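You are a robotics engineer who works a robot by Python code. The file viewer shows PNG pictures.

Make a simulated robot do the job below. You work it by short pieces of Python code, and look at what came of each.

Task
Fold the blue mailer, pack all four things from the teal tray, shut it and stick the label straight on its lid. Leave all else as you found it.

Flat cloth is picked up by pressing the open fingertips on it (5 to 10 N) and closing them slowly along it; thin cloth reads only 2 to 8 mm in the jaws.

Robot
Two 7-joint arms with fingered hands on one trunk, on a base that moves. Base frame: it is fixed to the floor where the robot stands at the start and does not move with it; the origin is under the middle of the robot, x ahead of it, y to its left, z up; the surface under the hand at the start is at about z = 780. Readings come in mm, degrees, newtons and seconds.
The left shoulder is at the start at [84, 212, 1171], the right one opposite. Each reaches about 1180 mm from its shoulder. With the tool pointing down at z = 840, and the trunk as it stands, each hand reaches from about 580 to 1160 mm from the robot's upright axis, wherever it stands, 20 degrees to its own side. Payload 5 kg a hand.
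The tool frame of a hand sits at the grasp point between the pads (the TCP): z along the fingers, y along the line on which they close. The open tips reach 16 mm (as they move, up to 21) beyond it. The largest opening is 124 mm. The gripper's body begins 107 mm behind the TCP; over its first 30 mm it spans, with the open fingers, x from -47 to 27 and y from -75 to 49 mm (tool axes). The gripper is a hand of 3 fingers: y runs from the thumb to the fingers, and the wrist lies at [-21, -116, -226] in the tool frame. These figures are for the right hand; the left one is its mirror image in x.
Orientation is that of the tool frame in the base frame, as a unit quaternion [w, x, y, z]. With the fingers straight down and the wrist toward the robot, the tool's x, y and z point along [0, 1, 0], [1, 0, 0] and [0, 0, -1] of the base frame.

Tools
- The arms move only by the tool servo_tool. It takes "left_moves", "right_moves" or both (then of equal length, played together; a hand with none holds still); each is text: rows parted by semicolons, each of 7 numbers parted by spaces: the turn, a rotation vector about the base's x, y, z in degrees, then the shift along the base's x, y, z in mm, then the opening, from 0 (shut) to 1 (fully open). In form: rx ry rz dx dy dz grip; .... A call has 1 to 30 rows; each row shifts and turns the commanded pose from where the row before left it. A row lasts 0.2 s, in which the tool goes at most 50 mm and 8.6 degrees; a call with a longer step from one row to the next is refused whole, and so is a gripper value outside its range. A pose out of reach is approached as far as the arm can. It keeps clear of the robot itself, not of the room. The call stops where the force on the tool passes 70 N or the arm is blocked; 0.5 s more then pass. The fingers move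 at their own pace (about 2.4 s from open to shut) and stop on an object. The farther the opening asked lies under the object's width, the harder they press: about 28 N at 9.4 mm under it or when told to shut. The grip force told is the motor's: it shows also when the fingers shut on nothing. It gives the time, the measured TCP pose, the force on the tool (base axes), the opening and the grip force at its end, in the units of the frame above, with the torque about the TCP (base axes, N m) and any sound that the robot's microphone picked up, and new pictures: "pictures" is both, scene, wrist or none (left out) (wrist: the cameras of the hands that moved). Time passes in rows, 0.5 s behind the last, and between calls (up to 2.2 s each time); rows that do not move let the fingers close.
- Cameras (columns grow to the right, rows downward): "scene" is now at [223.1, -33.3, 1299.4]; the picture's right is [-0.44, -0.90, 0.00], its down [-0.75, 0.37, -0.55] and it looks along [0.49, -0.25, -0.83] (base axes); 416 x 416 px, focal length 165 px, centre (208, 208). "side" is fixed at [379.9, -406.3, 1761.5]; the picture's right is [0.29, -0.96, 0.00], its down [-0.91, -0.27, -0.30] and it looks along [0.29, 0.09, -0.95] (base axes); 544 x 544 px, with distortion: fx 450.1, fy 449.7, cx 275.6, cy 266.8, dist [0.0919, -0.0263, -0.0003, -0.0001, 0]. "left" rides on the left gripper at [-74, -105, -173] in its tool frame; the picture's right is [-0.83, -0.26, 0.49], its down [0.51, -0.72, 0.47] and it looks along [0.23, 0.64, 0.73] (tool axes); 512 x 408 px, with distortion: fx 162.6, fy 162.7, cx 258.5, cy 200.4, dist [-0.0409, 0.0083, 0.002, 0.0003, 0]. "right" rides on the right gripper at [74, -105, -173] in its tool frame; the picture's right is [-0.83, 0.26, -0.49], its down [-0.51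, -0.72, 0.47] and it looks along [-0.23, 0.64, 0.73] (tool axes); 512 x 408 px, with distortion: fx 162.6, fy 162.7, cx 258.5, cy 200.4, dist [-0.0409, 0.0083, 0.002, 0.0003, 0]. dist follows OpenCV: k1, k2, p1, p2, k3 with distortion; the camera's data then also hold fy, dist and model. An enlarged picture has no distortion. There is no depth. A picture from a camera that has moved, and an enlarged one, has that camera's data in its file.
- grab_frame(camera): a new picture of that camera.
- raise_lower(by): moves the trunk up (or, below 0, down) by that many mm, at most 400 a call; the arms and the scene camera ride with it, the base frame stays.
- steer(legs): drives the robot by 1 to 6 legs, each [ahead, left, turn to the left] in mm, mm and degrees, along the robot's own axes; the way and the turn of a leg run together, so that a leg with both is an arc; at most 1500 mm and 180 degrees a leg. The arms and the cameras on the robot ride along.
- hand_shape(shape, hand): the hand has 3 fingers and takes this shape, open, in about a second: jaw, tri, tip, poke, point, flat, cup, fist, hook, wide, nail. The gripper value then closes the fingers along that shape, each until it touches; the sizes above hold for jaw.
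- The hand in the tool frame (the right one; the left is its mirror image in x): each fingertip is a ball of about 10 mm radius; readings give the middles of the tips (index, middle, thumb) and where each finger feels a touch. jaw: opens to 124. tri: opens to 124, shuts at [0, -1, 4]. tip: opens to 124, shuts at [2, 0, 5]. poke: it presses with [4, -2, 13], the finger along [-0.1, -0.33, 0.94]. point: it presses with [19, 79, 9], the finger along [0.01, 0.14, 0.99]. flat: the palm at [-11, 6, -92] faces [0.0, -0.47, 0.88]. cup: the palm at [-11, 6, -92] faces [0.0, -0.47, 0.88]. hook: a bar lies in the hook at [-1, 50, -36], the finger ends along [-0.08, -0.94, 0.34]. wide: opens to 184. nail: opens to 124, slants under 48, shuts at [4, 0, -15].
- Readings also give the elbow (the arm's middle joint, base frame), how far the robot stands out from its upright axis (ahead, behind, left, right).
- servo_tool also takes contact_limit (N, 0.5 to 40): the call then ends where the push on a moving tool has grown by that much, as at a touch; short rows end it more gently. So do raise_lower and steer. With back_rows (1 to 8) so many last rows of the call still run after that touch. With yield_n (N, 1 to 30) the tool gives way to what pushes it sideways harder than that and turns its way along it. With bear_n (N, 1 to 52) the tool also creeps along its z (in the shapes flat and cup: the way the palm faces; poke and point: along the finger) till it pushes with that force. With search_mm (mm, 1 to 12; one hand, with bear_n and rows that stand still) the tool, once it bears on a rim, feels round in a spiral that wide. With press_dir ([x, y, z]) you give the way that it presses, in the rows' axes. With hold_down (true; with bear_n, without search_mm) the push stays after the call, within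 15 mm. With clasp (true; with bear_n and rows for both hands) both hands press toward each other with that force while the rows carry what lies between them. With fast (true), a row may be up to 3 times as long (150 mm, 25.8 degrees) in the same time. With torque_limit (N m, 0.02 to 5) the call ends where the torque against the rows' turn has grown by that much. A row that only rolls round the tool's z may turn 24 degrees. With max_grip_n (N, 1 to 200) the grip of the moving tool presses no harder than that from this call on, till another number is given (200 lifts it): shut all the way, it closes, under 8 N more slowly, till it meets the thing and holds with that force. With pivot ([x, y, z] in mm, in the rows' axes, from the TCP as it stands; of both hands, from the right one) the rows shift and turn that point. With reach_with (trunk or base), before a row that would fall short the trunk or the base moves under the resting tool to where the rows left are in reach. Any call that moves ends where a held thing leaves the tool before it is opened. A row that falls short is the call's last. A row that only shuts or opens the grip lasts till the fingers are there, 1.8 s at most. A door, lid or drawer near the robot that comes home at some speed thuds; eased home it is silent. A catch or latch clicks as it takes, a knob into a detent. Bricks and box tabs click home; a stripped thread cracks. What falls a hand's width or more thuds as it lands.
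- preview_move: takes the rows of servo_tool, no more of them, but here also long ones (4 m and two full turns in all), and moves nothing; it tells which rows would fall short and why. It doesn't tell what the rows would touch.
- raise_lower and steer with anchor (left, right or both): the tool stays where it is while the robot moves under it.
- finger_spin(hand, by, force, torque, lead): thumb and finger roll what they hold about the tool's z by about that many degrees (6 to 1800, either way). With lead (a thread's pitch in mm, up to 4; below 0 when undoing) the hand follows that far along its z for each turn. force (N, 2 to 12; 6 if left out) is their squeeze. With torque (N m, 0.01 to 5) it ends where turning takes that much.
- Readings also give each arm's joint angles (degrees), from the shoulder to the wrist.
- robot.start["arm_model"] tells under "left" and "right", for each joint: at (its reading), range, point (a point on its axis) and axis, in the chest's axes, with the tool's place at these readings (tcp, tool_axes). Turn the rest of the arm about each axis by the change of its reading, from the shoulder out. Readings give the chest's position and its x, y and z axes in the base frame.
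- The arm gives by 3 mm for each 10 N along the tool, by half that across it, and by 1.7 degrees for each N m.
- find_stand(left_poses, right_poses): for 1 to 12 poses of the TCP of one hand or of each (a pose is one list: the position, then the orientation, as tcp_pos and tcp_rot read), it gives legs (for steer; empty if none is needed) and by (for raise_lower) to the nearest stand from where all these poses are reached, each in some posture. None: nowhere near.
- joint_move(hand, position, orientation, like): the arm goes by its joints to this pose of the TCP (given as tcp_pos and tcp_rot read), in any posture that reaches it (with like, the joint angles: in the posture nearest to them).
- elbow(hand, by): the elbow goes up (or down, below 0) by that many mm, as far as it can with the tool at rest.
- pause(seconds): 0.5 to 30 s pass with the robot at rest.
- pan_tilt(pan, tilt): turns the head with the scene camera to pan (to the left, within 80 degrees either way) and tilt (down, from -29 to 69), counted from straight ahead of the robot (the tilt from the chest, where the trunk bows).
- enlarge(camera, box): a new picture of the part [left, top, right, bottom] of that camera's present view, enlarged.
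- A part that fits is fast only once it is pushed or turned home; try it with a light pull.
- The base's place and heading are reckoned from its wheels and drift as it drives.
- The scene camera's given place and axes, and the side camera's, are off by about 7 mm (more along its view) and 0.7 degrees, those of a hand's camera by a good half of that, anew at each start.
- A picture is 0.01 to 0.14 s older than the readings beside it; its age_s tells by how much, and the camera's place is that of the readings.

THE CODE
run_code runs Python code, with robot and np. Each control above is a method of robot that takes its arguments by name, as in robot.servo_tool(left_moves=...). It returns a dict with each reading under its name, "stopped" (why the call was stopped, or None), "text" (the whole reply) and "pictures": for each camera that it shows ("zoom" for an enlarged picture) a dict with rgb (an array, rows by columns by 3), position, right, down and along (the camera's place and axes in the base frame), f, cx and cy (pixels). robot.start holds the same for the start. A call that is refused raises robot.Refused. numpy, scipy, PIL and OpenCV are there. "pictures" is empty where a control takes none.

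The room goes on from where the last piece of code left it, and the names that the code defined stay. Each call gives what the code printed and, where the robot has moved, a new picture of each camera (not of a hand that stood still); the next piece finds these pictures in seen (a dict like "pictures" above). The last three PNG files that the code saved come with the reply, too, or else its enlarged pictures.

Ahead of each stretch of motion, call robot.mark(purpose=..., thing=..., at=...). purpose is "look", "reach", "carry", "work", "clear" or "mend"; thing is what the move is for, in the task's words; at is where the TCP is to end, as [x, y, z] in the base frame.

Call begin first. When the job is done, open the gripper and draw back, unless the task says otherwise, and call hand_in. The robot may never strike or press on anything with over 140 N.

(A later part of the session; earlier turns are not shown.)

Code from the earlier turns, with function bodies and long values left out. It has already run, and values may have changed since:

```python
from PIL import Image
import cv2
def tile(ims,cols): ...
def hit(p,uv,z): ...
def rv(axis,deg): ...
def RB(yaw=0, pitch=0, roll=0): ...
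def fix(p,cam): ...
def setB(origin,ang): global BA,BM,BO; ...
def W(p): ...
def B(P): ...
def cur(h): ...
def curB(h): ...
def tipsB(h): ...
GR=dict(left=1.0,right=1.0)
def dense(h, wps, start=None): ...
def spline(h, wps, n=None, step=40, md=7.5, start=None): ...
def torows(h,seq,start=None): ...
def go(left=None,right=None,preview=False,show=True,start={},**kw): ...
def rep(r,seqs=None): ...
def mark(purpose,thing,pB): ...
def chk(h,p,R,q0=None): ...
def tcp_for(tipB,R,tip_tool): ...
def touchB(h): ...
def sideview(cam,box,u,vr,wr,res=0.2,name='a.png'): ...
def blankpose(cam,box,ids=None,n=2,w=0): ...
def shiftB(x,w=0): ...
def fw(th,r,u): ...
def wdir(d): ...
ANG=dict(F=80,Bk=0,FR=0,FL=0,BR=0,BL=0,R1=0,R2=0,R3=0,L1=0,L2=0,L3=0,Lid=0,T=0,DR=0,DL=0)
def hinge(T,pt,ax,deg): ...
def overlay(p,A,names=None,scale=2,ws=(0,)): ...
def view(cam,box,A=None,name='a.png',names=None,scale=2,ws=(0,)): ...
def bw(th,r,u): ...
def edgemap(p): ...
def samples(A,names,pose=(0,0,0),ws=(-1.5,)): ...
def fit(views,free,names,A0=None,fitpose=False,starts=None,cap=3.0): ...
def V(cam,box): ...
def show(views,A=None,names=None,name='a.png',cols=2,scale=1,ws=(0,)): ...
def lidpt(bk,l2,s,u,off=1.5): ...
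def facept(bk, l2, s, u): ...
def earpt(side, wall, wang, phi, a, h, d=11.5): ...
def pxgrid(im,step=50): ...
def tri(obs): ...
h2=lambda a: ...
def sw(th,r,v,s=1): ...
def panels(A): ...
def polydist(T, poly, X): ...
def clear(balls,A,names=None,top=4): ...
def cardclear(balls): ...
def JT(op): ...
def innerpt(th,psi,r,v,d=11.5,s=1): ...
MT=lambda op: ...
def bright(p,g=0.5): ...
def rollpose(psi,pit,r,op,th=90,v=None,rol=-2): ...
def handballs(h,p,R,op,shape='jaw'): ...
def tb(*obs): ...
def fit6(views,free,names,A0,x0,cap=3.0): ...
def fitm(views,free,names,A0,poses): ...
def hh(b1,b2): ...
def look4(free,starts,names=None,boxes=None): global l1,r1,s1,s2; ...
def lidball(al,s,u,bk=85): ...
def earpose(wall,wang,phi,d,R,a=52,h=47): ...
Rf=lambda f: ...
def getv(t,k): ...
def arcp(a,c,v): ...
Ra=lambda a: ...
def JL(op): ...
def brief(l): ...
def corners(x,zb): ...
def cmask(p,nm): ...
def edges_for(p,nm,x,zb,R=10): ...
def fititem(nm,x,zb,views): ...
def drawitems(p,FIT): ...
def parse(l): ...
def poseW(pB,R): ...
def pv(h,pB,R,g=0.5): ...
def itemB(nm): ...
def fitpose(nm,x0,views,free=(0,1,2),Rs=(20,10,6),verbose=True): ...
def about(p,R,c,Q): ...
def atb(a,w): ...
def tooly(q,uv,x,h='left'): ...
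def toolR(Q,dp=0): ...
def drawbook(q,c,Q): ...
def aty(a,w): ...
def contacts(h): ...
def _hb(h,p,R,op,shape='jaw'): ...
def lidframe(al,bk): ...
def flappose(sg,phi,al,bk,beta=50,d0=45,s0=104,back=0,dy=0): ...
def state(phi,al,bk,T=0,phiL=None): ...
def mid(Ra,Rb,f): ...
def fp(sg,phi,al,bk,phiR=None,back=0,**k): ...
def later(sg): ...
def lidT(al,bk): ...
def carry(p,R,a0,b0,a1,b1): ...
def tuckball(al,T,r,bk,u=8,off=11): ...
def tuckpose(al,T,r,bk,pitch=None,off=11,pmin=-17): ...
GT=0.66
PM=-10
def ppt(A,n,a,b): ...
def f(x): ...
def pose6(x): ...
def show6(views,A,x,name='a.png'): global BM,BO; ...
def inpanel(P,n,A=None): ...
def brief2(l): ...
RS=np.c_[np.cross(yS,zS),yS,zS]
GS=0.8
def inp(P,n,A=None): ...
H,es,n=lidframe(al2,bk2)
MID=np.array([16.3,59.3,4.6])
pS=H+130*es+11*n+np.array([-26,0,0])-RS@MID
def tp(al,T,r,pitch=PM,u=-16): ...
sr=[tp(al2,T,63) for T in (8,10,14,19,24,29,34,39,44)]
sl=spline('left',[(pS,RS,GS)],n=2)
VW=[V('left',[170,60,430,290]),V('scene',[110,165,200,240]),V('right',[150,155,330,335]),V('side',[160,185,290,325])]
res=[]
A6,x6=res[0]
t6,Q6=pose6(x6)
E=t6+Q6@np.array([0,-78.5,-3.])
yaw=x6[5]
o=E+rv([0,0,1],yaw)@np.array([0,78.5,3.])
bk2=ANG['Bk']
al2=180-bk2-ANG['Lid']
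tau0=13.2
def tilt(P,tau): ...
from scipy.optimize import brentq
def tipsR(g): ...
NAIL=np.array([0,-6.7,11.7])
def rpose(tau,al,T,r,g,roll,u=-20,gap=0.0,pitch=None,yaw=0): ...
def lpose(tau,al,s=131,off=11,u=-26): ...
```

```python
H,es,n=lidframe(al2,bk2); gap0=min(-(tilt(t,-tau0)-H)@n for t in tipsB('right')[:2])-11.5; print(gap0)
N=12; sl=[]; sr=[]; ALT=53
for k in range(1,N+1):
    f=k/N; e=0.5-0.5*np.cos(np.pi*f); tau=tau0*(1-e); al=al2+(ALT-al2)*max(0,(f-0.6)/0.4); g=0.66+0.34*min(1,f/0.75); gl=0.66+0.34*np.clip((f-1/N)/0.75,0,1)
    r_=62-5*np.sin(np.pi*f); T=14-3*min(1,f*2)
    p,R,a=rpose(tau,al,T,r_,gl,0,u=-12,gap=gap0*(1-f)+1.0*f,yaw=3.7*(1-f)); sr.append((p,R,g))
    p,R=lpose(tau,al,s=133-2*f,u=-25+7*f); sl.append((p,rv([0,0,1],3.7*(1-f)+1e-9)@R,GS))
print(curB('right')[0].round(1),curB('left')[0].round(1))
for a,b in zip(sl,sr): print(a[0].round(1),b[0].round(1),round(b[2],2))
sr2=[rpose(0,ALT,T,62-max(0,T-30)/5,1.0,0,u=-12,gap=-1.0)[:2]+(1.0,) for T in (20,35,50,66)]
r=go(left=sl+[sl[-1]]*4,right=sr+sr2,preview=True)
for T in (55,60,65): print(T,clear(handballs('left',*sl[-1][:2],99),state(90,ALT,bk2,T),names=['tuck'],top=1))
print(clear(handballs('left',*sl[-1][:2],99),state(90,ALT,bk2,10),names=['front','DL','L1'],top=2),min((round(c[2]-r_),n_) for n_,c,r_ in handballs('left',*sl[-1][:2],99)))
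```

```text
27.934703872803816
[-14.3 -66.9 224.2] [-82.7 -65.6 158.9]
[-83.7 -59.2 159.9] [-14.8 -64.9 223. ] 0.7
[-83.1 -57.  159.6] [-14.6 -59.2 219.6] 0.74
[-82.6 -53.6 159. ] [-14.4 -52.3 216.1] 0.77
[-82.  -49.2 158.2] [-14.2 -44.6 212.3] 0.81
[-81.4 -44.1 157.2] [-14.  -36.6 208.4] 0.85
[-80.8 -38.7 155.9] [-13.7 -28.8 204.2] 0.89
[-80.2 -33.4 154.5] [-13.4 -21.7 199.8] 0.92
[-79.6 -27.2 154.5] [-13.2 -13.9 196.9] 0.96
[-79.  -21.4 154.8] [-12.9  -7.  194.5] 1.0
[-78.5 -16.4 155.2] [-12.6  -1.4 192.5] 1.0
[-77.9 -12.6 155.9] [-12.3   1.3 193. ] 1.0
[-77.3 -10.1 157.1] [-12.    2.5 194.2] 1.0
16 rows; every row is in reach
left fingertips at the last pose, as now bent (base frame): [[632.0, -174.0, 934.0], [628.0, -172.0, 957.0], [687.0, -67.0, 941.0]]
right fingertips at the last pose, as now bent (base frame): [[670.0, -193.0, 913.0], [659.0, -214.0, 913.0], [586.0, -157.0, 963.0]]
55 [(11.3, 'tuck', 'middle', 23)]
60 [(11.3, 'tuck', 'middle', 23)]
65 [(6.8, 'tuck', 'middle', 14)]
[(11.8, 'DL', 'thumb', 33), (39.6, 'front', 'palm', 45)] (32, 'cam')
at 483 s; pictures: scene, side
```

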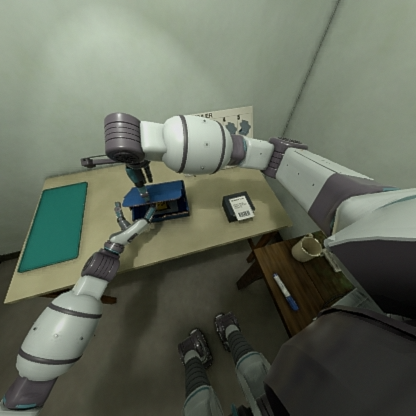

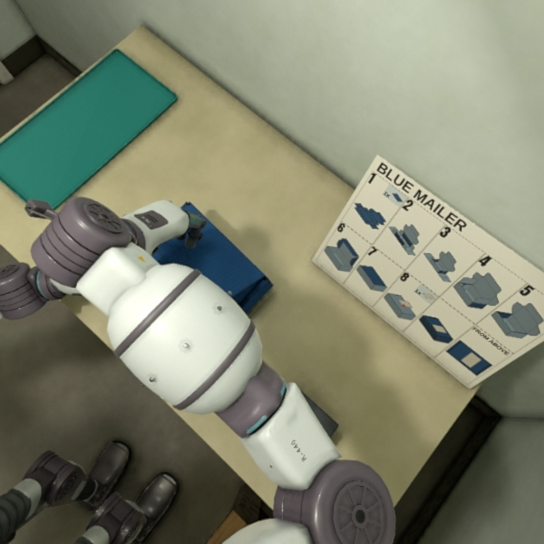

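```python
mark('mend','mailer',sr[-1][0])
r=go(left=sl,right=sr)
for h in('left','right'): print(h,contacts(h))
```

```text
t 485.8 stopped: None
  | left_touch: [-, [21.0, 58.5, 15.7], -]
  | right_touch: [-, [-9.5, 77.5, 14.3], [1.4, -74.3, 11.3]]
  | left joints allow a turn about the tool's z of: [200.0, -160.0]
  | right joints allow a turn about the tool's z of: [90.0, -140.0]
left tcpB [-77.1 -11.7 156.7] err [ 0.2 -1.6 -0.4] 0.2deg F [ 0.9 -2.5 -3.5] T [ 0.03  0.24 -0.16] open 99.8 gf 0.0
   tips [[-18.7, -4.4, 150.0], [-19.0, -9.5, 172.7], [-138.3, -7.9, 157.5]] tool [[-8.0, 58.4, 5.9], [15.3, 58.2, 4.9], [0.2, -61.2, 3.9]]
   q [26.3, 37.7, -39.2, 106.7, -15.2, 14.0, -44.9] elbowB [-372. -643.  170.]
right tcpB [-11.6   4.7 193.1] err [ 0.4  2.2 -1.1] 0.6deg F [0.2 4.3 3.4] T [ 0.01 -0.03  0.02] open 116.0 gf 0.0
   tips [[-20.6, 50.1, 140.0], [3.6, 52.2, 137.1], [-12.8, -46.7, 246.0]] tool [[9.0, 69.8, 3.6], [-15.2, 73.4, 4.2], [1.2, -73.7, 0.8]]
   q [80.6, 24.9, -65.0, 83.7, 74.0, -103.9, 67.4] elbowB [ 394. -120.  372.]
left [None, array([ 5.7,  0.3, 10.8]), None]
right [None, array([ 5.7,  4.1, 10.1]), array([ 0.2, -0.6, 10.5])]
at 486 s; pictures: scene, right, left, side
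```

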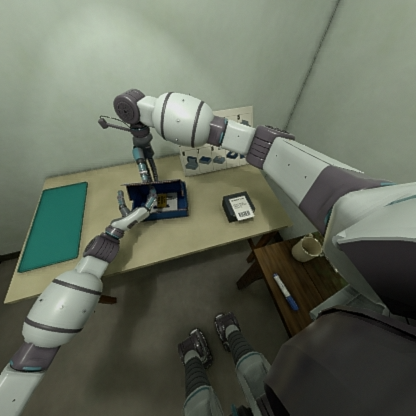

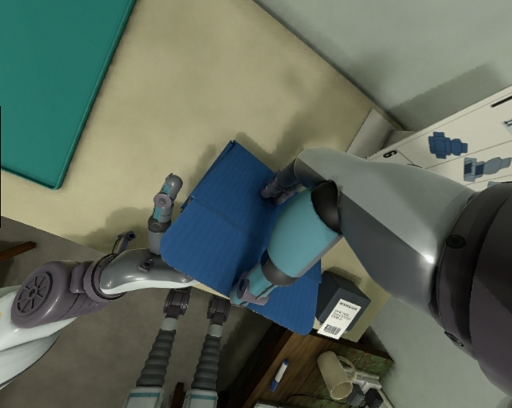

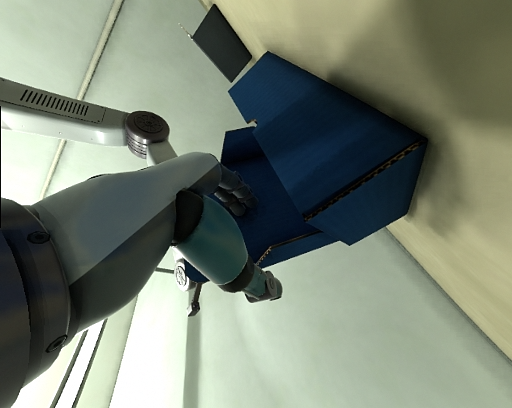

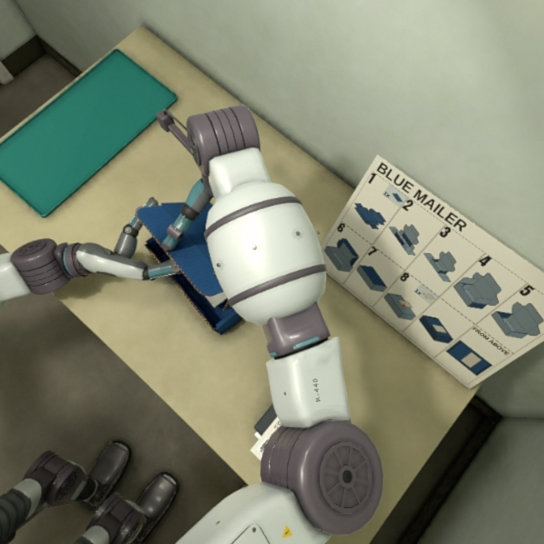

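```python
l1=V('left',[170,30,440,300]); s2=V('scene',[110,165,200,240]); r1=V('right',[140,130,350,340]); s1=V('side',[120,185,270,345])
A0=dict(ANG,Lid=180-88.3-53,T=14)
A,x=fit6([l1,s2,r1,s1],['Lid','T'],['floor','front','back','lid','tuck','L1','R1','DL'],A0,[0,0,0,0,0,0])
show6([bright(p,0.7) for p in (l1,s2,r1,s1)],A,x)
```

```text
[ 0.8  4.3  1.   0.2  0.6 -4.6] {'Lid': np.float64(39.2), 'T': np.float64(8.9)} 1.22
at 490 s; pictures: a.png
```

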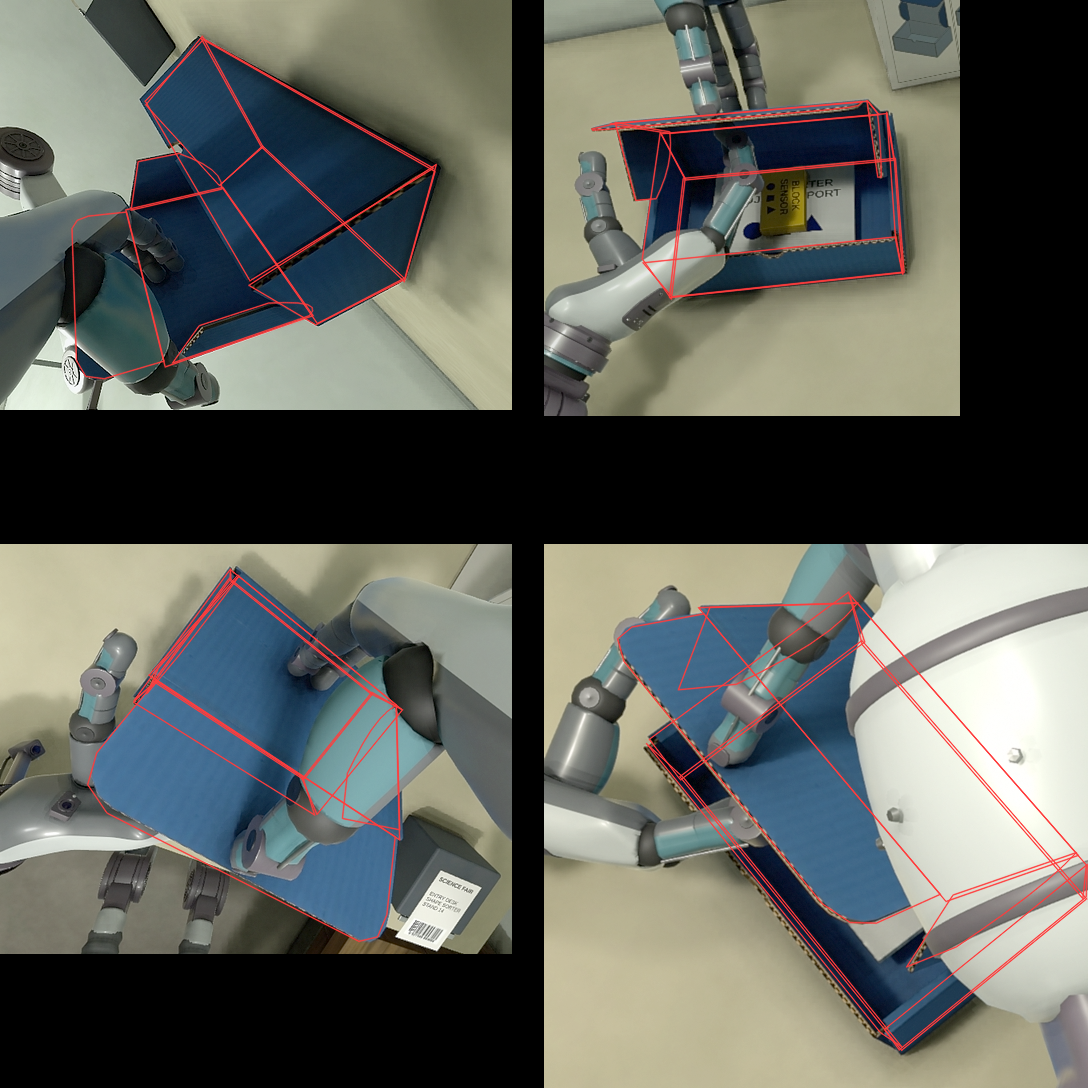

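```python
fitm([l1,s2,r1,s1],['Lid','T','Bk'],['floor','front','back','lid','tuck','L1','R1','DL'],A,[(0.8,4.3,-4.6)])
al=180-ANG['Bk']-ANG['Lid']; print('al',al)
H,es,n=lidframe(al,ANG['Bk'])
for h in('left','right'):
    p,R=curB(h); print(h,p.round(1),R.round(3).tolist())
    for t in tipsB(h): print('   u %.1f s %.1f n %.1f'%(t[0],(t-H)@es,(t-H)@n))
    print('  touch',touchB(h))
print(bk2,RS.round(3),MID,NAIL)
show([bright(p,0.7) for p in (l1,s2,r1,s1)],names=['floor','front','back','lid','tuck','L1','R1','DL','DR'])
```

```text
fit {'Lid': 40.5, 'T': 9.3, 'Bk': 87.4} [ 1.7   0.12 -0.44] cost 1.23
 [ 628.4 -196.2  782.3] -33.69
al 52.13646923678016
left [-77.9 -22.9 156.7] [[0.014, 0.996, -0.087], [-0.176, 0.089, 0.98], [0.984, 0.002, 0.176]]
   u -20.4 s 114.3 n 26.4
   u -20.2 s 135.4 n 16.5
   u -139.2 s 128.9 n 32.8
  touch [array([-20.7,  -6. , 180.2])]
right [-14.1  -0.9 193.1] [[-0.996, -0.06, 0.07], [-0.092, 0.686, -0.722], [-0.005, -0.725, -0.689]]
   u -27.0 s 73.2 n -10.2
   u -3.1 s 68.3 n -11.7
   u -10.8 s 215.7 n 0.3
  touch [array([ -8.3,  42.8, 127.1]), array([-10.2, -60.1, 239.2])]
88.33191714632363 [[ 0.     1.     0.   ]
 [-0.174  0.     0.985]
 [ 0.985  0.     0.174]] [16.3 59.3  4.6] [ 0.  -6.7 11.7]
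at 490 s; pictures: a.png
```

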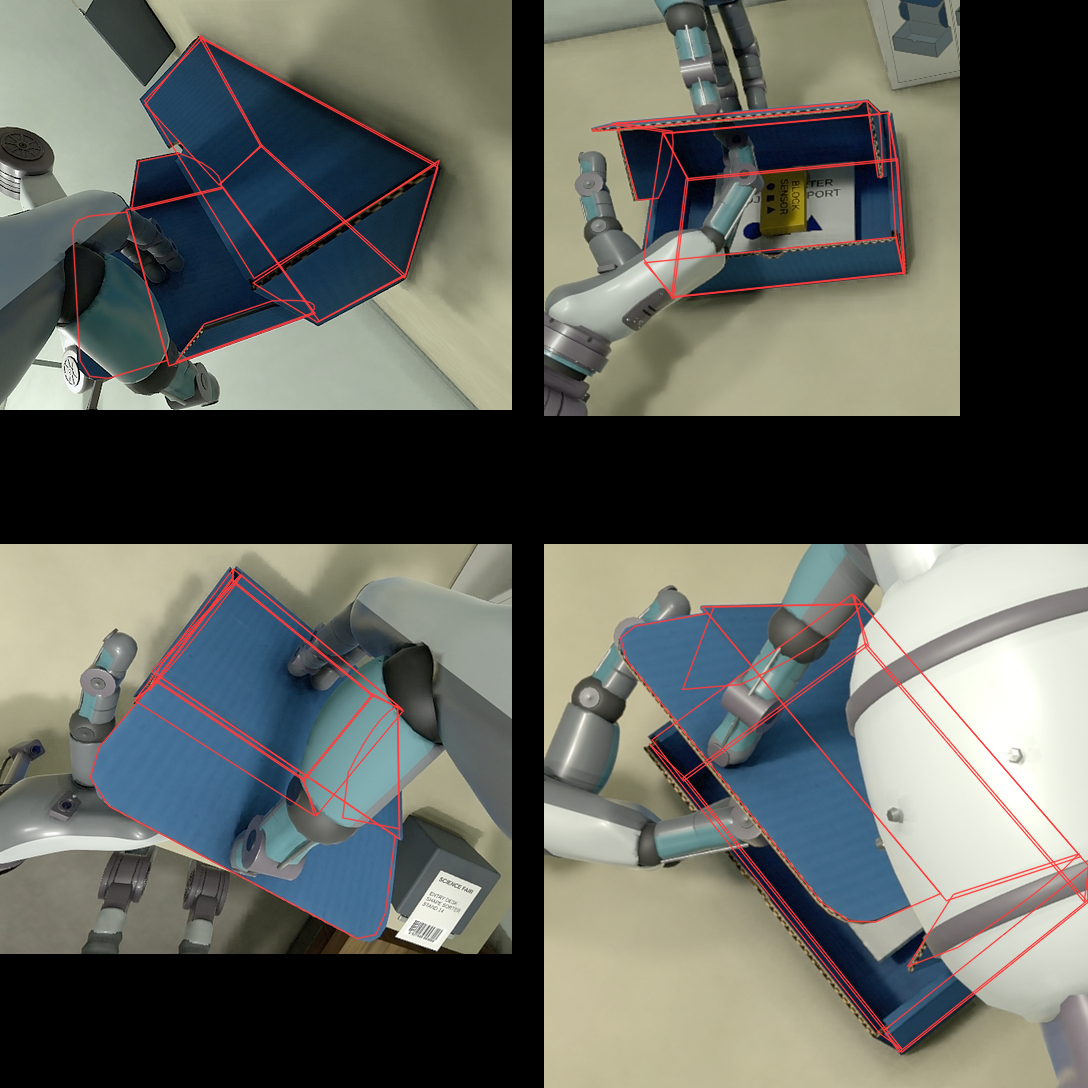

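```python
bk2=ANG['Bk']; ALT=al
p0,R0=curB('right')
for T in (10.5,20,30,40,50,60,66,75):
    p,R,a=rpose(0,ALT,T,(66 if T<11 else 62-max(0,T-30)/5),1.0,0,u=(-11 if T<11 else -19),gap=(0 if T<11 else -1))
    H,es,n=lidframe(ALT,bk2); th,fi,fm=tipsR(1.0)
    print(T,p.round(1),round(a,1),'finger s',round((p+R@fm-H)@es,1))
print(p0.round(1),GR)
```

```text
10.5 [-11.   -0.9 195.7] -46.5 finger s 73.1
20 [-19.   -2.9 188.9] -42.7 finger s 69.2
30 [-19.   -6.3 184. ] -38.0 finger s 68.2
40 [-19.   -6.7 177.5] -34.5 finger s 64.3
50 [-19.   -5.9 170.5] -31.5 finger s 59.3
60 [-19.   -3.9 163.2] -29.1 finger s 53.2
66 [-19.   -2.1 158.8] -28.0 finger s 49.1
75 [-19.    1.3 152.2] -26.8 finger s 42.3
[-14.1  -0.9 193.1] {'left': 0.8, 'right': 1.0}
at 490 s; pictures: none, as the robot has not moved
```

```python
H,es,n=lidframe(ALT,bk2)
pl,Rl=curB('left')
sr=[];sl=[]
Ts=np.linspace(10.5,42,9)[1:]
for i,T in enumerate(Ts):
    f=min(1,(i+1)/5)
    r_=66+(62-66)*f-max(0,T-30)/5
    p,R,a=rpose(0,ALT,T,r_,1.0,0,u=-11-8*f,gap=-1*f,yaw=5*(1-f))
    sr.append((p,R,1.0)); sl.append((pl-n*2.0*f,Rl,GS))
print([s[0].round(1) for s in sr]); print(RB(5,-46.5,0).round(3)); 
mark('work','mailer tuck flap',sr[-1][0])
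r=go(left=sl,right=sr)
for h in('left','right'): print(h,contacts(h),touchB(h))
```

```text
[array([-16.3,  -2.5, 193.7]), array([-17. ,  -3.8, 191.4]), array([-17.7,  -4.9, 189. ]), array([-18.4,  -5.8, 186.5]), array([-19. ,  -6.3, 183.8]), array([-19. ,  -6.6, 181.3]), array([-19. ,  -6.7, 178.8]), array([-19. ,  -6.7, 176.1])]
[[-0.996 -0.06   0.063]
 [-0.087  0.686 -0.723]
 [ 0.    -0.725 -0.688]]
t 492.1 stopped: None
  | left_touch: [-, [21.2, 60.6, 15.7], -]
  | right_touch: [[8.0, 67.9, 12.6], [-10.4, 76.5, 16.1], [1.8, -66.1, 10.1]]
  | left joints allow a turn about the tool's z of: [200.0, -160.0]
  | right joints allow a turn about the tool's z of: [120.0, -170.0]
left tcpB [-79.8 -20.1 156.3] err [-1.8  1.2 -1.6] 0.2deg F [-2.5 -3.3 -6.2] T [-0.01  0.37 -0.17] open 100.0 gf 0.0
   tips [[-22.2, -7.8, 149.4], [-22.0, -12.8, 172.2], [-141.1, -21.8, 157.3]] tool [[-8.0, 58.4, 5.9], [15.3, 58.2, 4.9], [0.2, -61.2, 3.9]]
   q [26.6, 37.9, -39.4, 106.5, -15.2, 13.9, -44.8] elbowB [-321. -672.  176.]
right tcpB [-19.5  -7.4 179.2] err [-0.5 -0.8  3.1] 0.4deg F [2.  3.7 6.7] T [-0.14  0.01  0.08] open 112.6 gf 0.1
   tips [[-28.1, 48.0, 136.8], [-3.5, 48.7, 134.2], [-20.7, -65.2, 215.9]] tool [[8.4, 69.7, 3.9], [-16.2, 71.7, 5.6], [1.4, -68.4, 2.2]]
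   q [79.4, 27.8, -67.5, 93.8, 64.1, -99.2, 78.1] elbowB [427. -93. 366.]
left [None, array([ 5.9,  2.4, 10.8]), None] [array([-20.4,  -3. , 179.9])]
right [array([-0.4, -1.8,  8.7]), array([ 5.8,  4.8, 10.5]), array([0.4, 2.3, 7.9])] [array([-27.7,  41.6, 130.6]), array([ -9.3,  46.8, 122.8]), array([-21.1, -67.8, 208.1])]
at 492 s; pictures: scene, right, side
```

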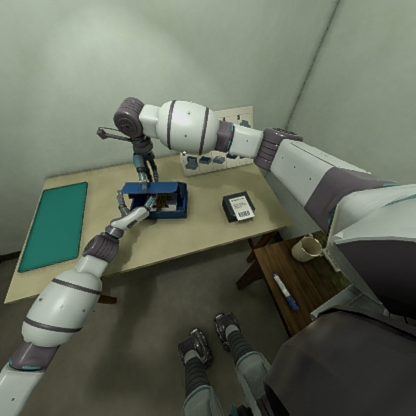

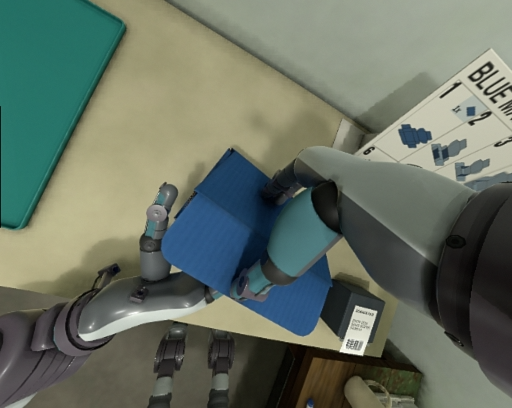

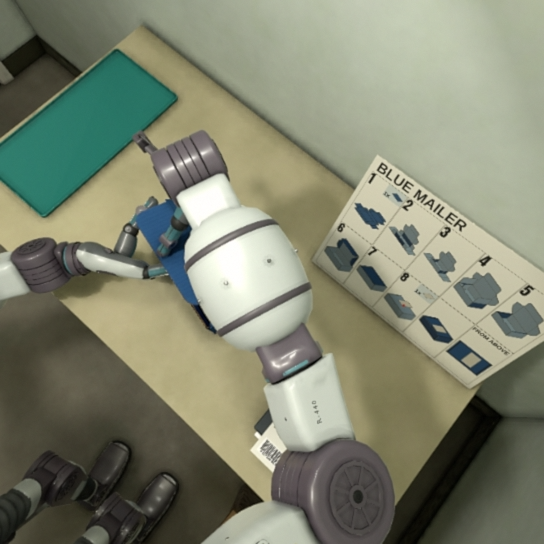

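```python
def look3(Tg,alg=None,bx={}):
    global l1,s2,r1,s1,A,x
    b=dict(left=[170,30,440,300],scene=[110,165,200,240],right=[140,130,350,340],side=[120,185,270,345]); b.update(bx)
    l1=V('left',b['left']); s2=V('scene',b['scene']); r1=V('right',b['right'])
    A0=dict(ANG,T=Tg)
    if alg is not None: A0['Lid']=180-A0['Bk']-alg
    A,x=fit6([l1,s2,r1],['Lid','T'],['floor','front','back','lid','tuck','L1','R1','DL'],A0,[0,0,0,0,0,0])
    print('alpha',180-A['Bk']-A['Lid'])
    show6([bright(p,0.7) for p in (l1,s2,r1)],A,x)
look3(38)
```

```text
[-2.   8.   1.7  2.   0.5 -5.6] {'Lid': np.float64(41.3), 'T': np.float64(35.6)} 1.26
alpha 51.275501638582575
at 495 s; pictures: a.png
```

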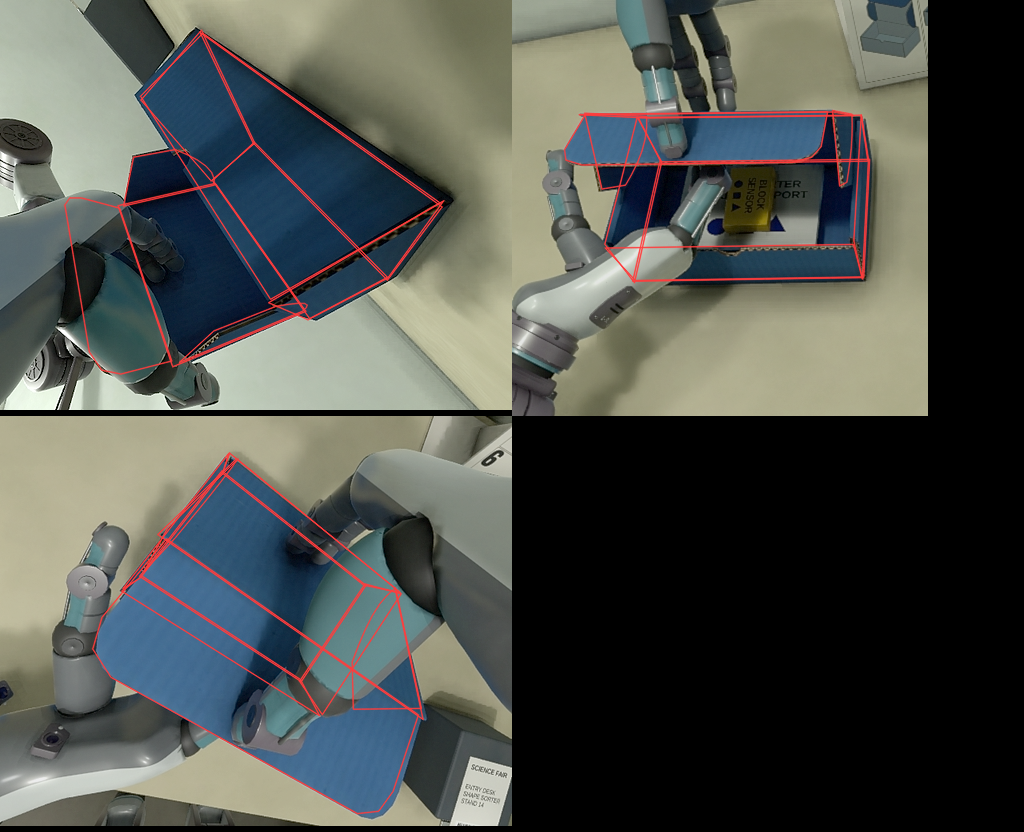

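```python
s1=V('side',[120,185,270,345])
fitm([l1,s2,r1,s1],['Lid','T','Bk'],['floor','front','back','lid','tuck','L1','R1','DL'],A,[(-2,8,-5.6),(-2,5,-5.6)])
al=180-ANG['Bk']-ANG['Lid']; print('al',al)
def info():
    al=180-ANG['Bk']-ANG['Lid']; H,es,n=lidframe(al,ANG['Bk'])
    for h in('left','right'):
        p,R=curB(h); print(h,p.round(1),R.round(3).tolist())
        for t in tipsB(h): print('   u %.1f s %.1f n %.1f'%(t[0],(t-H)@es,(t-H)@n))
        for t in touchB(h):
            s,nn=(t-H)@es,(t-H)@n
            print('  touch u %.1f s %.1f n %.1f'%(t[0],s,nn),('r %.1f T %.1f'%(np.hypot(s-149.5,nn),np.degrees(np.arctan2(nn,s-149.5))) if s>150 or nn>10 else ''))
info()
show([bright(p,0.7) for p in (l1,s2,r1,s1)],names=['floor','front','back','lid','tuck','L1','R1','DL','DR'])
```

```text
fit {'Lid': 43.1, 'T': 36.2, 'Bk': 86.4} [-0.28 -5.41  0.35] cost 1.38
 [ 632.2 -195.4  782.3] -38.94
al 50.54500050191256
left [-74.5 -29.7 156.3] [[0.033, 0.984, -0.176], [-0.173, 0.179, 0.969], [0.984, -0.001, 0.176]]
   u -18.4 s 116.5 n 25.8
   u -17.7 s 137.3 n 15.3
   u -135.4 s 138.4 n 40.0
  touch u -17.0 s 137.0 n 2.7 
right [-15.7 -11.6 179.2] [[-0.996, -0.079, 0.05], [-0.093, 0.823, -0.56], [0.003, -0.563, -0.827]]
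   u -29.3 s 71.9 n -8.6
   u -4.9 s 68.0 n -9.2
   u -11.6 s 204.1 n 27.7
  touch u -28.3 s 71.1 n 0.2 
  touch u -10.5 s 60.8 n -0.0 
  touch u -11.8 s 199.8 n 34.6 r 61.0 T 34.5
at 497 s; pictures: a.png
```

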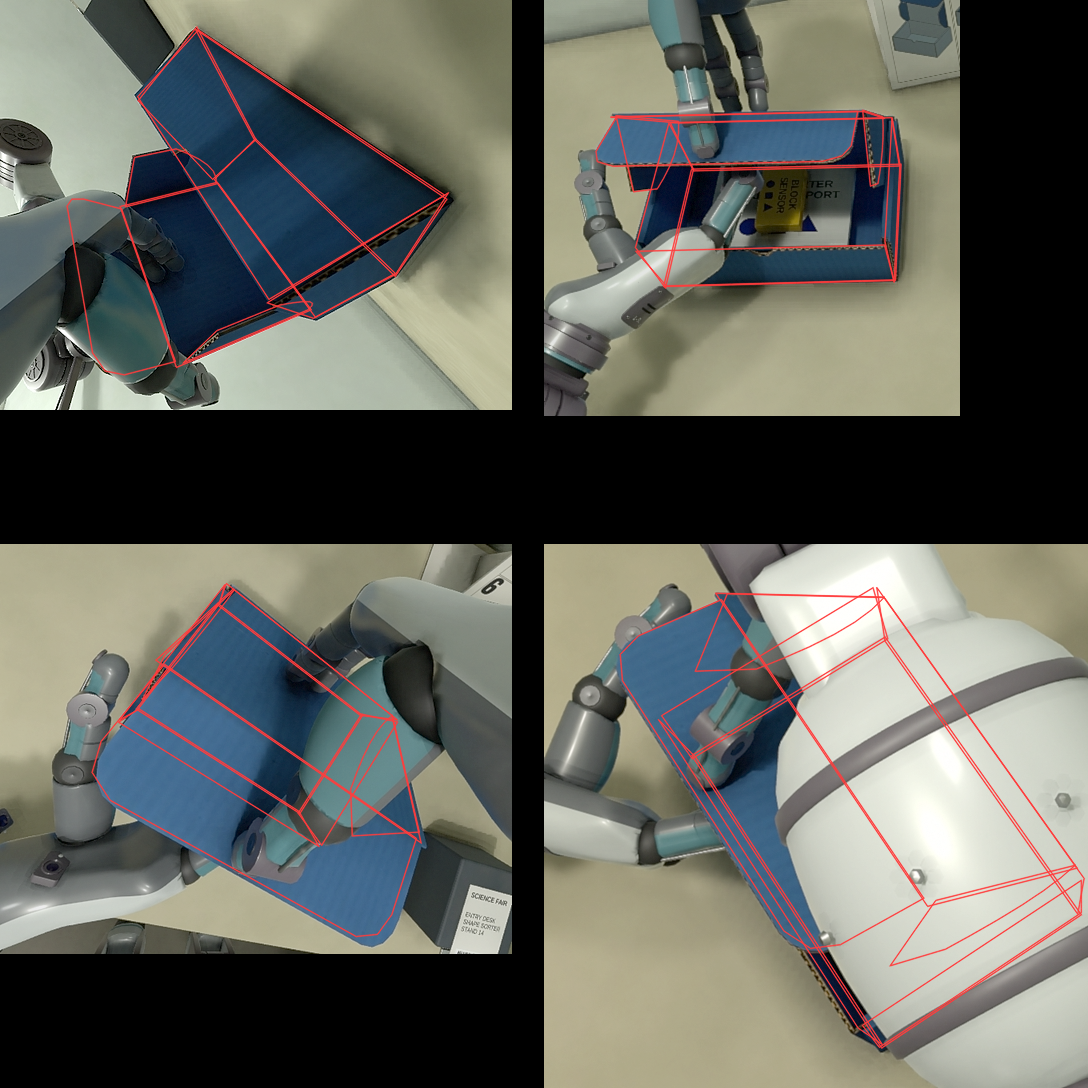

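```python
bk2=ANG['Bk']; ALT=al
p0,R0=curB('right'); pl,Rl=curB('left')
for T in (36,42,50,60,66,70,75):
    p,R,a=rpose(0,ALT,T,61-max(0,T-36)/5,1.0,0,u=-11.6,gap=-1,yaw=5.3)
    H,es,n=lidframe(ALT,bk2); th,fi,fm=tipsR(1.0)
    bl=handballs('left',pl,Rl,100); br=handballs('right',p,R,115)
    print(T,p.round(1),round(a,1),'finger s',round((p+R@fm-H)@es,1),clear(bl,dict(ANG,T=T),['tuck'],2),hh(bl,br))
print(p0.round(1),np.degrees(np.arcsin(R0[2,1])))
```

```text
36 [-17.3  -8.4 177.9] -34.0 finger s 65.8 [(8.2, 'tuck', 'middle', 23), (31.0, 'tuck', 'index', 11)] [(32.0, 'middle', 'thumb'), (32.0, 'middle', 'thumb')]
42 [-17.4  -8.3 173.9] -31.9 finger s 63.2 [(8.2, 'tuck', 'middle', 23), (31.0, 'tuck', 'index', 11)] [(25.9, 'middle', 'thumb'), (26.7, 'middle', 'thumb')]
50 [-17.5  -7.4 168.4] -29.6 finger s 59.1 [(7.9, 'tuck', 'middle', 23), (31.0, 'tuck', 'index', 11)] [(18.1, 'middle', 'thumb'), (19.8, 'middle', 'thumb')]
60 [-17.6  -5.2 161.1] -27.1 finger s 53.1 [(5.7, 'tuck', 'middle', 14), (23.2, 'tuck', 'thumb', 33)] [(9.2, 'middle', 'thumb'), (11.6, 'middle', 'thumb')]
66 [-17.7  -3.2 156.8] -26.0 finger s 49.0 [(-1.3, 'tuck', 'middle', 14), (18.4, 'tuck', 'thumb', 33)] [(4.6, 'middle', 'thumb'), (7.1, 'middle', 'thumb')]
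70 [-17.7  -1.7 153.8] -25.4 finger s 46.0 [(-6.1, 'tuck', 'middle', 14), (15.7, 'tuck', 'thumb', 33)] [(2.1, 'middle', 'thumb'), (4.4, 'middle', 'thumb')]
75 [-17.8   0.4 150.2] -24.8 finger s 42.2 [(-12.1, 'tuck', 'middle', 14), (12.1, 'tuck', 'index', 2)] [(-0.1, 'middle', 'thumb'), (1.3, 'middle', 'thumb')]
[-15.7 -11.6 179.2] -34.23867349412226
at 497 s; pictures: none, as the robot has not moved
```

```python
pa,Ra,aa=rpose(0,ALT,36,61,1.0,0,u=-11.6,gap=-1,yaw=5.3)
sr=[]
for T in np.linspace(36,63,7)[1:]:
    p,R,a=rpose(0,ALT,T,61-max(0,T-36)/4,1.0,0,u=-11.6,gap=-1,yaw=5.3)
    sr.append((p-pa+p0,R@Ra.T@R0,1.0))
mark('work','mailer tuck flap',sr[-1][0])
r=go(right=sr)
print(rep(r))
look3(60)
```

```text
t 499.6 stopped: None
  | left_touch: [-, [21.6, 59.2, 15.9], -]
  | right_touch: [[8.6, 67.4, 11.4], [-9.7, 73.7, 14.9], [0.5, -64.5, 7.9]]
  | right joints allow a turn about the tool's z of: [130.0, -220.0]
right tcpB [-15.4  -6.2 159.2] err [ 0.7  0.1 -0.7] 0.2deg F [0.  2.8 8.8] T [0.16 0.01 0.03] open 109.6 gf 0.1
   tips [[-29.1, 54.0, 124.1], [-6.8, 55.9, 122.5], [-10.3, -69.7, 191.0]] tool [[8.1, 70.5, 3.3], [-14.3, 71.1, 4.7], [0.8, -71.2, 0.9]]
   q [78.6, 28.5, -69.8, 96.9, 56.9, -96.7, 80.4] elbowB [442. -60. 363.]
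t 499.6 stopped: None
  | left_touch: [-, [21.6, 59.2, 15.9], -]
  | right_touch: [[8.6, 67.4, 11.4], [-9.7, 73.7, 14.9], [0.5, -64.5, 7.9]]
  | right joints allow a turn about the tool's z of: [130.0, -220.0]
left tcpB [-73.2 -29.8 157.1]  F [ 0.9 -4.6 -4.5] T [-0.02  0.25 -0.24] open 100.0 gf 0.0
   tips [[-17.0, -12.3, 150.4], [-16.4, -17.3, 173.2], [-134.1, -36.9, 157.8]] tool [[-8.0, 58.4, 5.9], [15.3, 58.2, 4.9], [0.2, -61.2, 3.9]]
   q [26.6, 37.8, -39.3, 106.5, -15.2, 14.0, -44.8] elbowB [-254. -702.  174.]
right tcpB [-15.4  -6.2 159.2]  F [0.  2.8 8.8] T [0.16 0.01 0.03] open 109.6 gf 0.1
   tips [[-29.1, 54.0, 124.1], [-6.8, 55.9, 122.5], [-10.3, -69.7, 191.0]] tool [[8.1, 70.5, 3.3], [-14.3, 71.1, 4.7], [0.8, -71.2, 0.9]]
   q [78.6, 28.5, -69.8, 96.9, 56.9, -96.7, 80.4] elbowB [442. -60. 363.]
None
[ 0.7  2.5  3.8  1.1  0.2 -0.9] {'Lid': np.float64(43.3), 'T': np.float64(65.1)} 1.3
alpha 50.280906045483235
at 501 s; pictures: scene, right, side, a.png
```

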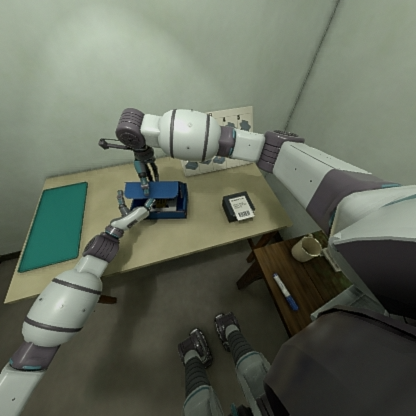

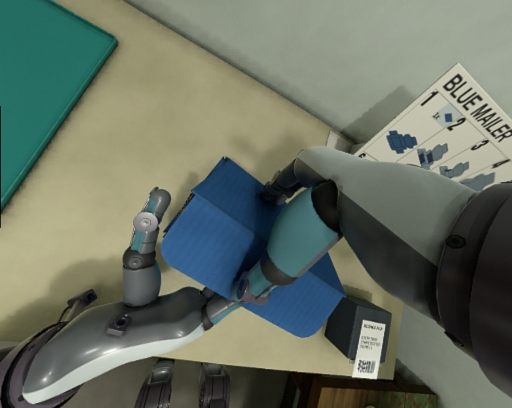

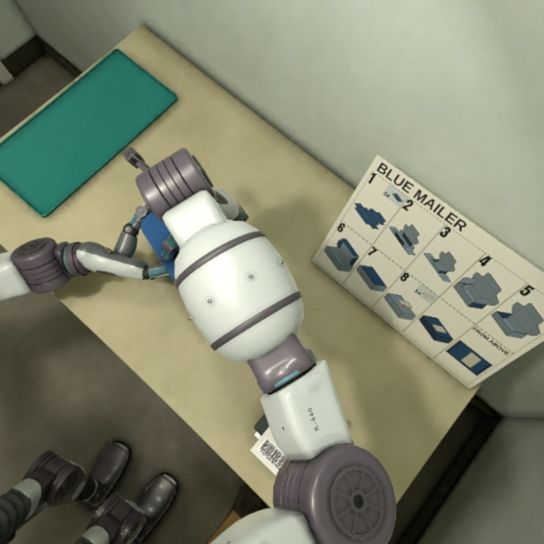

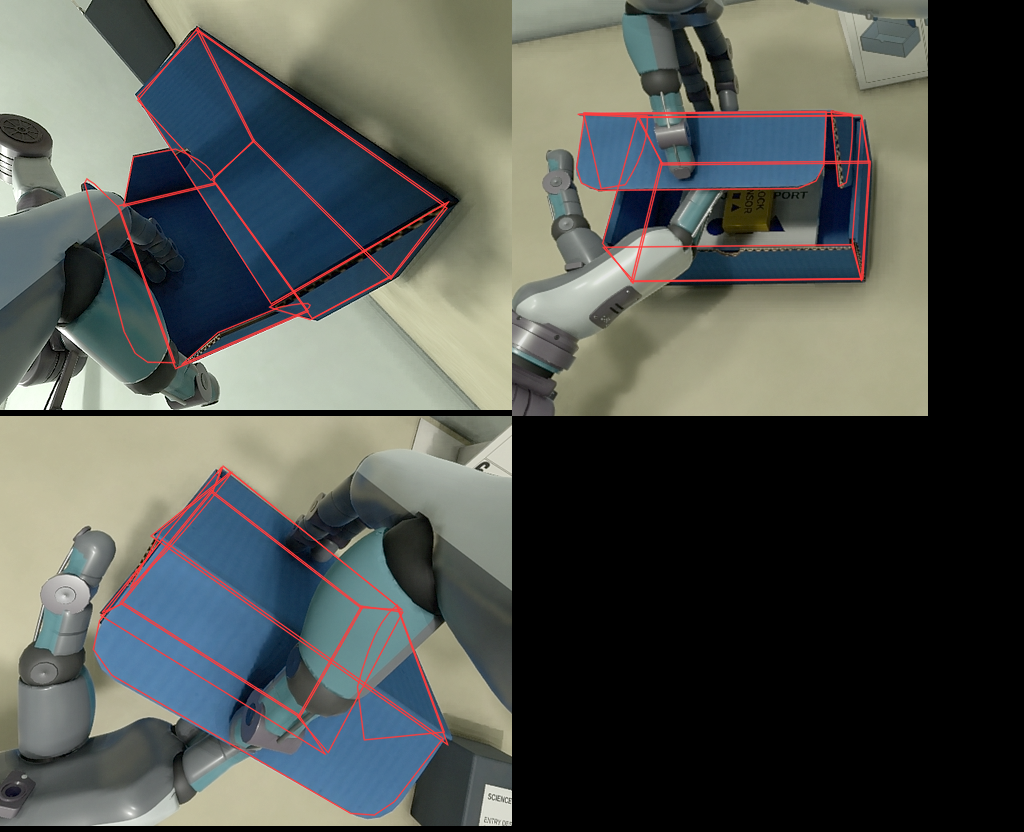

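```python
fitm([l1,s2,r1],['Lid','T','Bk'],['floor','front','back','lid','tuck','L1','R1','DL'],A,[(0,0,0),(0.7,2.5,-0.9)])
info(); bk2=ANG['Bk']; ALT=180-bk2-ANG['Lid']; print(ALT)
sc=fix(seen['scene'],'scene')
for px in ((5,303),(150,264),(278,230)):
    print(px,B(hit(sc,px,779.3)).round(0))
pl,Rl=curB('left'); print('cam',(pl+Rl@np.array([-74,-105,-173])).round(0))
for al_,T,r_ in ((50,63,54),(49,75,52),(47,88,50),(45,100,49),(42,108,48),(36,110,48),(29,110,48),(23,108,48)):
    p,R,a=rpose(0,al_,T,r_,0.8,0,u=-10.3,gap=0,yaw=5.3)
    H,es,n=lidframe(al_,bk2); th,fi,fm=tipsR(0.8); br=handballs('right',p,R,99)
    print(al_,T,p.round(1),round(a,1),'finger s',round((p+R@fm-H)@es,1),'thumb',(p+R@th).round(1),clear(br,state(89.5,al_,bk2,T),['tuck','front','lid'],4))
```

```text
fit {'Lid': 42.7, 'T': 62.7, 'Bk': 86.7} [ 0.26  0.79 -0.7 ] cost 1.30
 [ 632.6 -196.   782.3] -39.64
left [-73.1 -31.5 157.1] [[0.031, 0.982, -0.187], [-0.174, 0.19, 0.966], [0.984, 0.003, 0.177]]
   u -17.1 s 117.8 n 25.9
   u -16.4 s 138.6 n 15.4
   u -133.9 s 140.0 n 41.3
  touch u -17.3 s 138.7 n 2.7 
right [-15.5  -7.2 159.2] [[-0.995, -0.093, 0.045], [-0.104, 0.884, -0.455], [0.002, -0.457, -0.889]]
   u -30.0 s 55.4 n -8.4
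   u -7.7 s 52.8 n -9.2
   u -9.7 s 185.5 n 44.5
  touch u -29.9 s 55.1 n 0.2 
  touch u -12.1 s 46.7 n -0.4 
  touch u -9.7 s 176.6 n 48.3 r 55.4 T 60.7
50.5923603850357
(5, 303) [-522. -419.   -3.]
(150, 264) [ -17. -289.   -3.]
(278, 230) [ 550. -146.   -3.]
cam [-146. -206.   53.]
50 63 [-15.6 -12.6 169.9] -21.9 finger s 77.5 thumb [-10.3 -69.7 188.9] [(0.2, 'tuck', 'thumb', 39), (0.3, 'lid', 'index', 11), (1.9, 'lid', 'middle', 23), (36.2, 'lid', 'thumb', 33)]
49 75 [-15.7 -10.  160. ] -18.5 finger s 69.6 thumb [-10.3 -68.1 175.7] [(0.2, 'tuck', 'thumb', 39), (0.3, 'lid', 'index', 11), (1.9, 'lid', 'middle', 23), (28.0, 'lid', 'thumb', 33)]
47 88 [-15.8  -6.5 148.3] -15.3 finger s 59.5 thumb [-10.3 -65.3 160.6] [(0.2, 'tuck', 'thumb', 39), (0.3, 'lid', 'index', 11), (1.9, 'lid', 'middle', 23), (18.1, 'lid', 'thumb', 33)]
45 100 [-15.8  -1.9 137.7] -13.0 finger s 49.4 thumb [-10.3 -61.2 147.7] [(0.2, 'tuck', 'thumb', 39), (0.3, 'lid', 'index', 11), (1.9, 'lid', 'middle', 23), (8.6, 'lid', 'thumb', 33)]
42 108 [-15.8   0.6 128.9] -10.7 finger s 41.9 thumb [-10.3 -59.1 136.5] [(0.1, 'tuck', 'thumb', 39), (0.3, 'lid', 'index', 11), (1.4, 'lid', 'thumb', 33), (1.8, 'lid', 'middle', 23)]
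36 110 [-15.9  -3.  119.2] -4.8 finger s 40.0 thumb [-10.3 -63.2 120.6] [(-0.5, 'tuck', 'thumb', 33), (-0.4, 'lid', 'thumb', 33), (0.3, 'lid', 'index', 11), (1.6, 'lid', 'middle', 23)]
29 110 [-15.9  -7.7 108.5] 2.1 finger s 39.9 thumb [-10.3 -67.5 102.6] [(-0.6, 'tuck', 'thumb', 33), (-0.5, 'lid', 'thumb', 33), (0.3, 'lid', 'index', 11), (1.3, 'lid', 'middle', 23)]
23 108 [-15.8 -12.2  99.6] 8.1 finger s 41.6 thumb [-10.3 -71.2  87.4] [(0.1, 'tuck', 'thumb', 39), (0.3, 'lid', 'index', 11), (1.1, 'lid', 'middle', 23), (1.2, 'lid', 'thumb', 33)]
at 501 s; pictures: none, as the robot has not moved
```

```python
for g in (0.7,0.62):
  print(g)
  for al_,T,r_ in ((50,63,54),(49,75,52),(47,88,50),(45,100,49),(42,108,48),(36,110,48),(29,110,48),(23,108,47)):
    p,R,a=rpose(0,al_,T,r_,g,0,u=-10.3,gap=0,yaw=5.9)
    H,es,n=lidframe(al_,bk2); th,fi,fm=tipsR(g); br=handballs('right',p,R,124*g)
    print(al_,T,p.round(1),round(a,1),'finger s',round((p+R@fm-H)@es,1),'thumb',(p+R@th).round(1),[c for c in clear(br,state(89.5,al_,bk2,T),['tuck','front','lid'],6) if c[2]=='thumb'])
pl,Rl=curB('left')
for d in ((0,-3,-6),(0,-12,-14),(-2,-30,-18),(-8,-55,-19),(-20,-80,-18),(-40,-100,-12),(-65,-115,-2)):
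    bl=handballs('left',pl+np.array(d),Rl,100)
    print(d,clear(bl,state(89.5,49,bk2,64),None,3),min((round(c[2]-r+3,1),nm) for nm,c,r in bl))
```

```text
0.7
50 63 [-15.7 -17.4 175.5] -18.2 finger s 91.7 thumb [-10.3 -69.7 188.9] [(0.2, 'tuck', 'thumb', 39), (40.2, 'lid', 'thumb', 34)]
49 75 [-15.8 -15.1 165.8] -14.5 finger s 84.2 thumb [-10.3 -68.1 175.7] [(0.2, 'tuck', 'thumb', 39), (33.4, 'lid', 'thumb', 33)]
47 88 [-15.8 -11.8 153.9] -11.1 finger s 74.3 thumb [-10.3 -65.3 160.6] [(0.3, 'tuck', 'thumb', 39), (23.9, 'lid', 'thumb', 33)]
45 100 [-15.9  -7.5 143.2] -8.7 finger s 64.3 thumb [-10.3 -61.2 147.7] [(0.3, 'tuck', 'thumb', 39), (14.5, 'lid', 'thumb', 33)]
42 108 [-15.9  -5.2 134.1] -6.5 finger s 56.7 thumb [-10.3 -59.1 136.5] [(0.2, 'tuck', 'thumb', 39), (7.3, 'lid', 'thumb', 33), (54.3, 'front', 'thumb', 39)]
36 110 [-15.9  -9.3 123.7] -0.7 finger s 54.7 thumb [-10.3 -63.2 120.6] [(0.2, 'tuck', 'thumb', 39), (5.5, 'lid', 'thumb', 33), (38.0, 'front', 'thumb', 39)]
29 110 [-15.8 -14.4 112.2] 6.2 finger s 54.5 thumb [-10.3 -67.5 102.6] [(0.2, 'tuck', 'thumb', 39), (5.4, 'lid', 'thumb', 33), (19.9, 'front', 'thumb', 39)]
23 108 [-15.7 -19.1 102.9] 11.6 finger s 55.9 thumb [-10.3 -71.1  88.4] [(0.2, 'tuck', 'thumb', 39), (6.0, 'front', 'thumb', 39), (6.4, 'lid', 'thumb', 33)]
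0.62
50 63 [-15.3 -21.4 180.2] -14.5 finger s 103.5 thumb [-10.3 -69.7 188.9] [(0.2, 'tuck', 'thumb', 39), (43.4, 'lid', 'thumb', 38)]
49 75 [-15.3 -19.3 170.5] -10.4 finger s 96.4 thumb [-10.3 -68.1 175.7] [(0.2, 'tuck', 'thumb', 39), (37.3, 'lid', 'thumb', 34)]
47 88 [-15.4 -16.4 158.6] -6.7 finger s 86.8 thumb [-10.3 -65.3 160.6] [(0.3, 'tuck', 'thumb', 39), (29.0, 'lid', 'thumb', 33)]
45 100 [-15.4 -12.2 147.7] -4.3 finger s 76.8 thumb [-10.3 -61.2 147.7] [(0.3, 'tuck', 'thumb', 39), (19.8, 'lid', 'thumb', 33)]
42 108 [-15.4 -10.1 138.3] -2.2 finger s 69.1 thumb [-10.3 -59.1 136.5] [(0.3, 'tuck', 'thumb', 39), (12.6, 'lid', 'thumb', 33), (54.3, 'front', 'thumb', 39)]
36 110 [-15.3 -14.6 127.3] 3.5 finger s 67.1 thumb [-10.3 -63.2 120.6] [(0.2, 'tuck', 'thumb', 39), (10.8, 'lid', 'thumb', 33), (38.0, 'front', 'thumb', 39)]
29 110 [-15.2 -20.1 115.2] 10.4 finger s 66.9 thumb [-10.3 -67.5 102.6] [(0.2, 'tuck', 'thumb', 39), (10.7, 'lid', 'thumb', 33), (19.8, 'front', 'thumb', 39)]
23 108 [-15.1 -25.  105.3] 15.7 finger s 68.1 thumb [-10.3 -71.1  88.4] [(0.2, 'tuck', 'thumb', 39), (6.0, 'front', 'thumb', 39), (11.5, 'lid', 'thumb', 33)]
(0, -3, -6) [(1.4, 'tuck', 'middle', 14), (6.3, 'lid', 'middle', 23), (14.7, 'DL', 'thumb', 39)] (np.float64(28.4), 'cam')
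(0, -12, -14) [(8.3, 'tuck', 'middle', 14), (16.5, 'DL', 'thumb', 39), (18.3, 'lid', 'middle', 23)] (np.float64(20.4), 'cam')
(-2, -30, -18) [(9.3, 'tuck', 'middle', 15), (26.9, 'DL', 'thumb', 39), (32.4, 'tuck', 'index', 3)] (np.float64(16.4), 'cam')
(-8, -55, -19) [(6.7, 'tuck', 'middle', 21), (29.8, 'tuck', 'index', 7), (38.8, 'front', 'index', 3)] (np.float64(15.4), 'cam')
(-20, -80, -18) [(8.1, 'tuck', 'middle', 23), (27.7, 'tuck', 'index', 11), (46.8, 'front', 'index', 11)] (np.float64(16.4), 'cam')
(-40, -100, -12) [(22.3, 'tuck', 'middle', 23), (31.4, 'tuck', 'index', 11), (59.1, 'front', 'index', 11)] (np.float64(22.4), 'cam')
(-65, -115, -2) [(36.1, 'tuck', 'middle', 23), (37.2, 'tuck', 'index', 11), (75.2, 'front', 'index', 11)] (np.float64(32.4), 'cam')
at 501 s; pictures: none, as the robot has not moved
```

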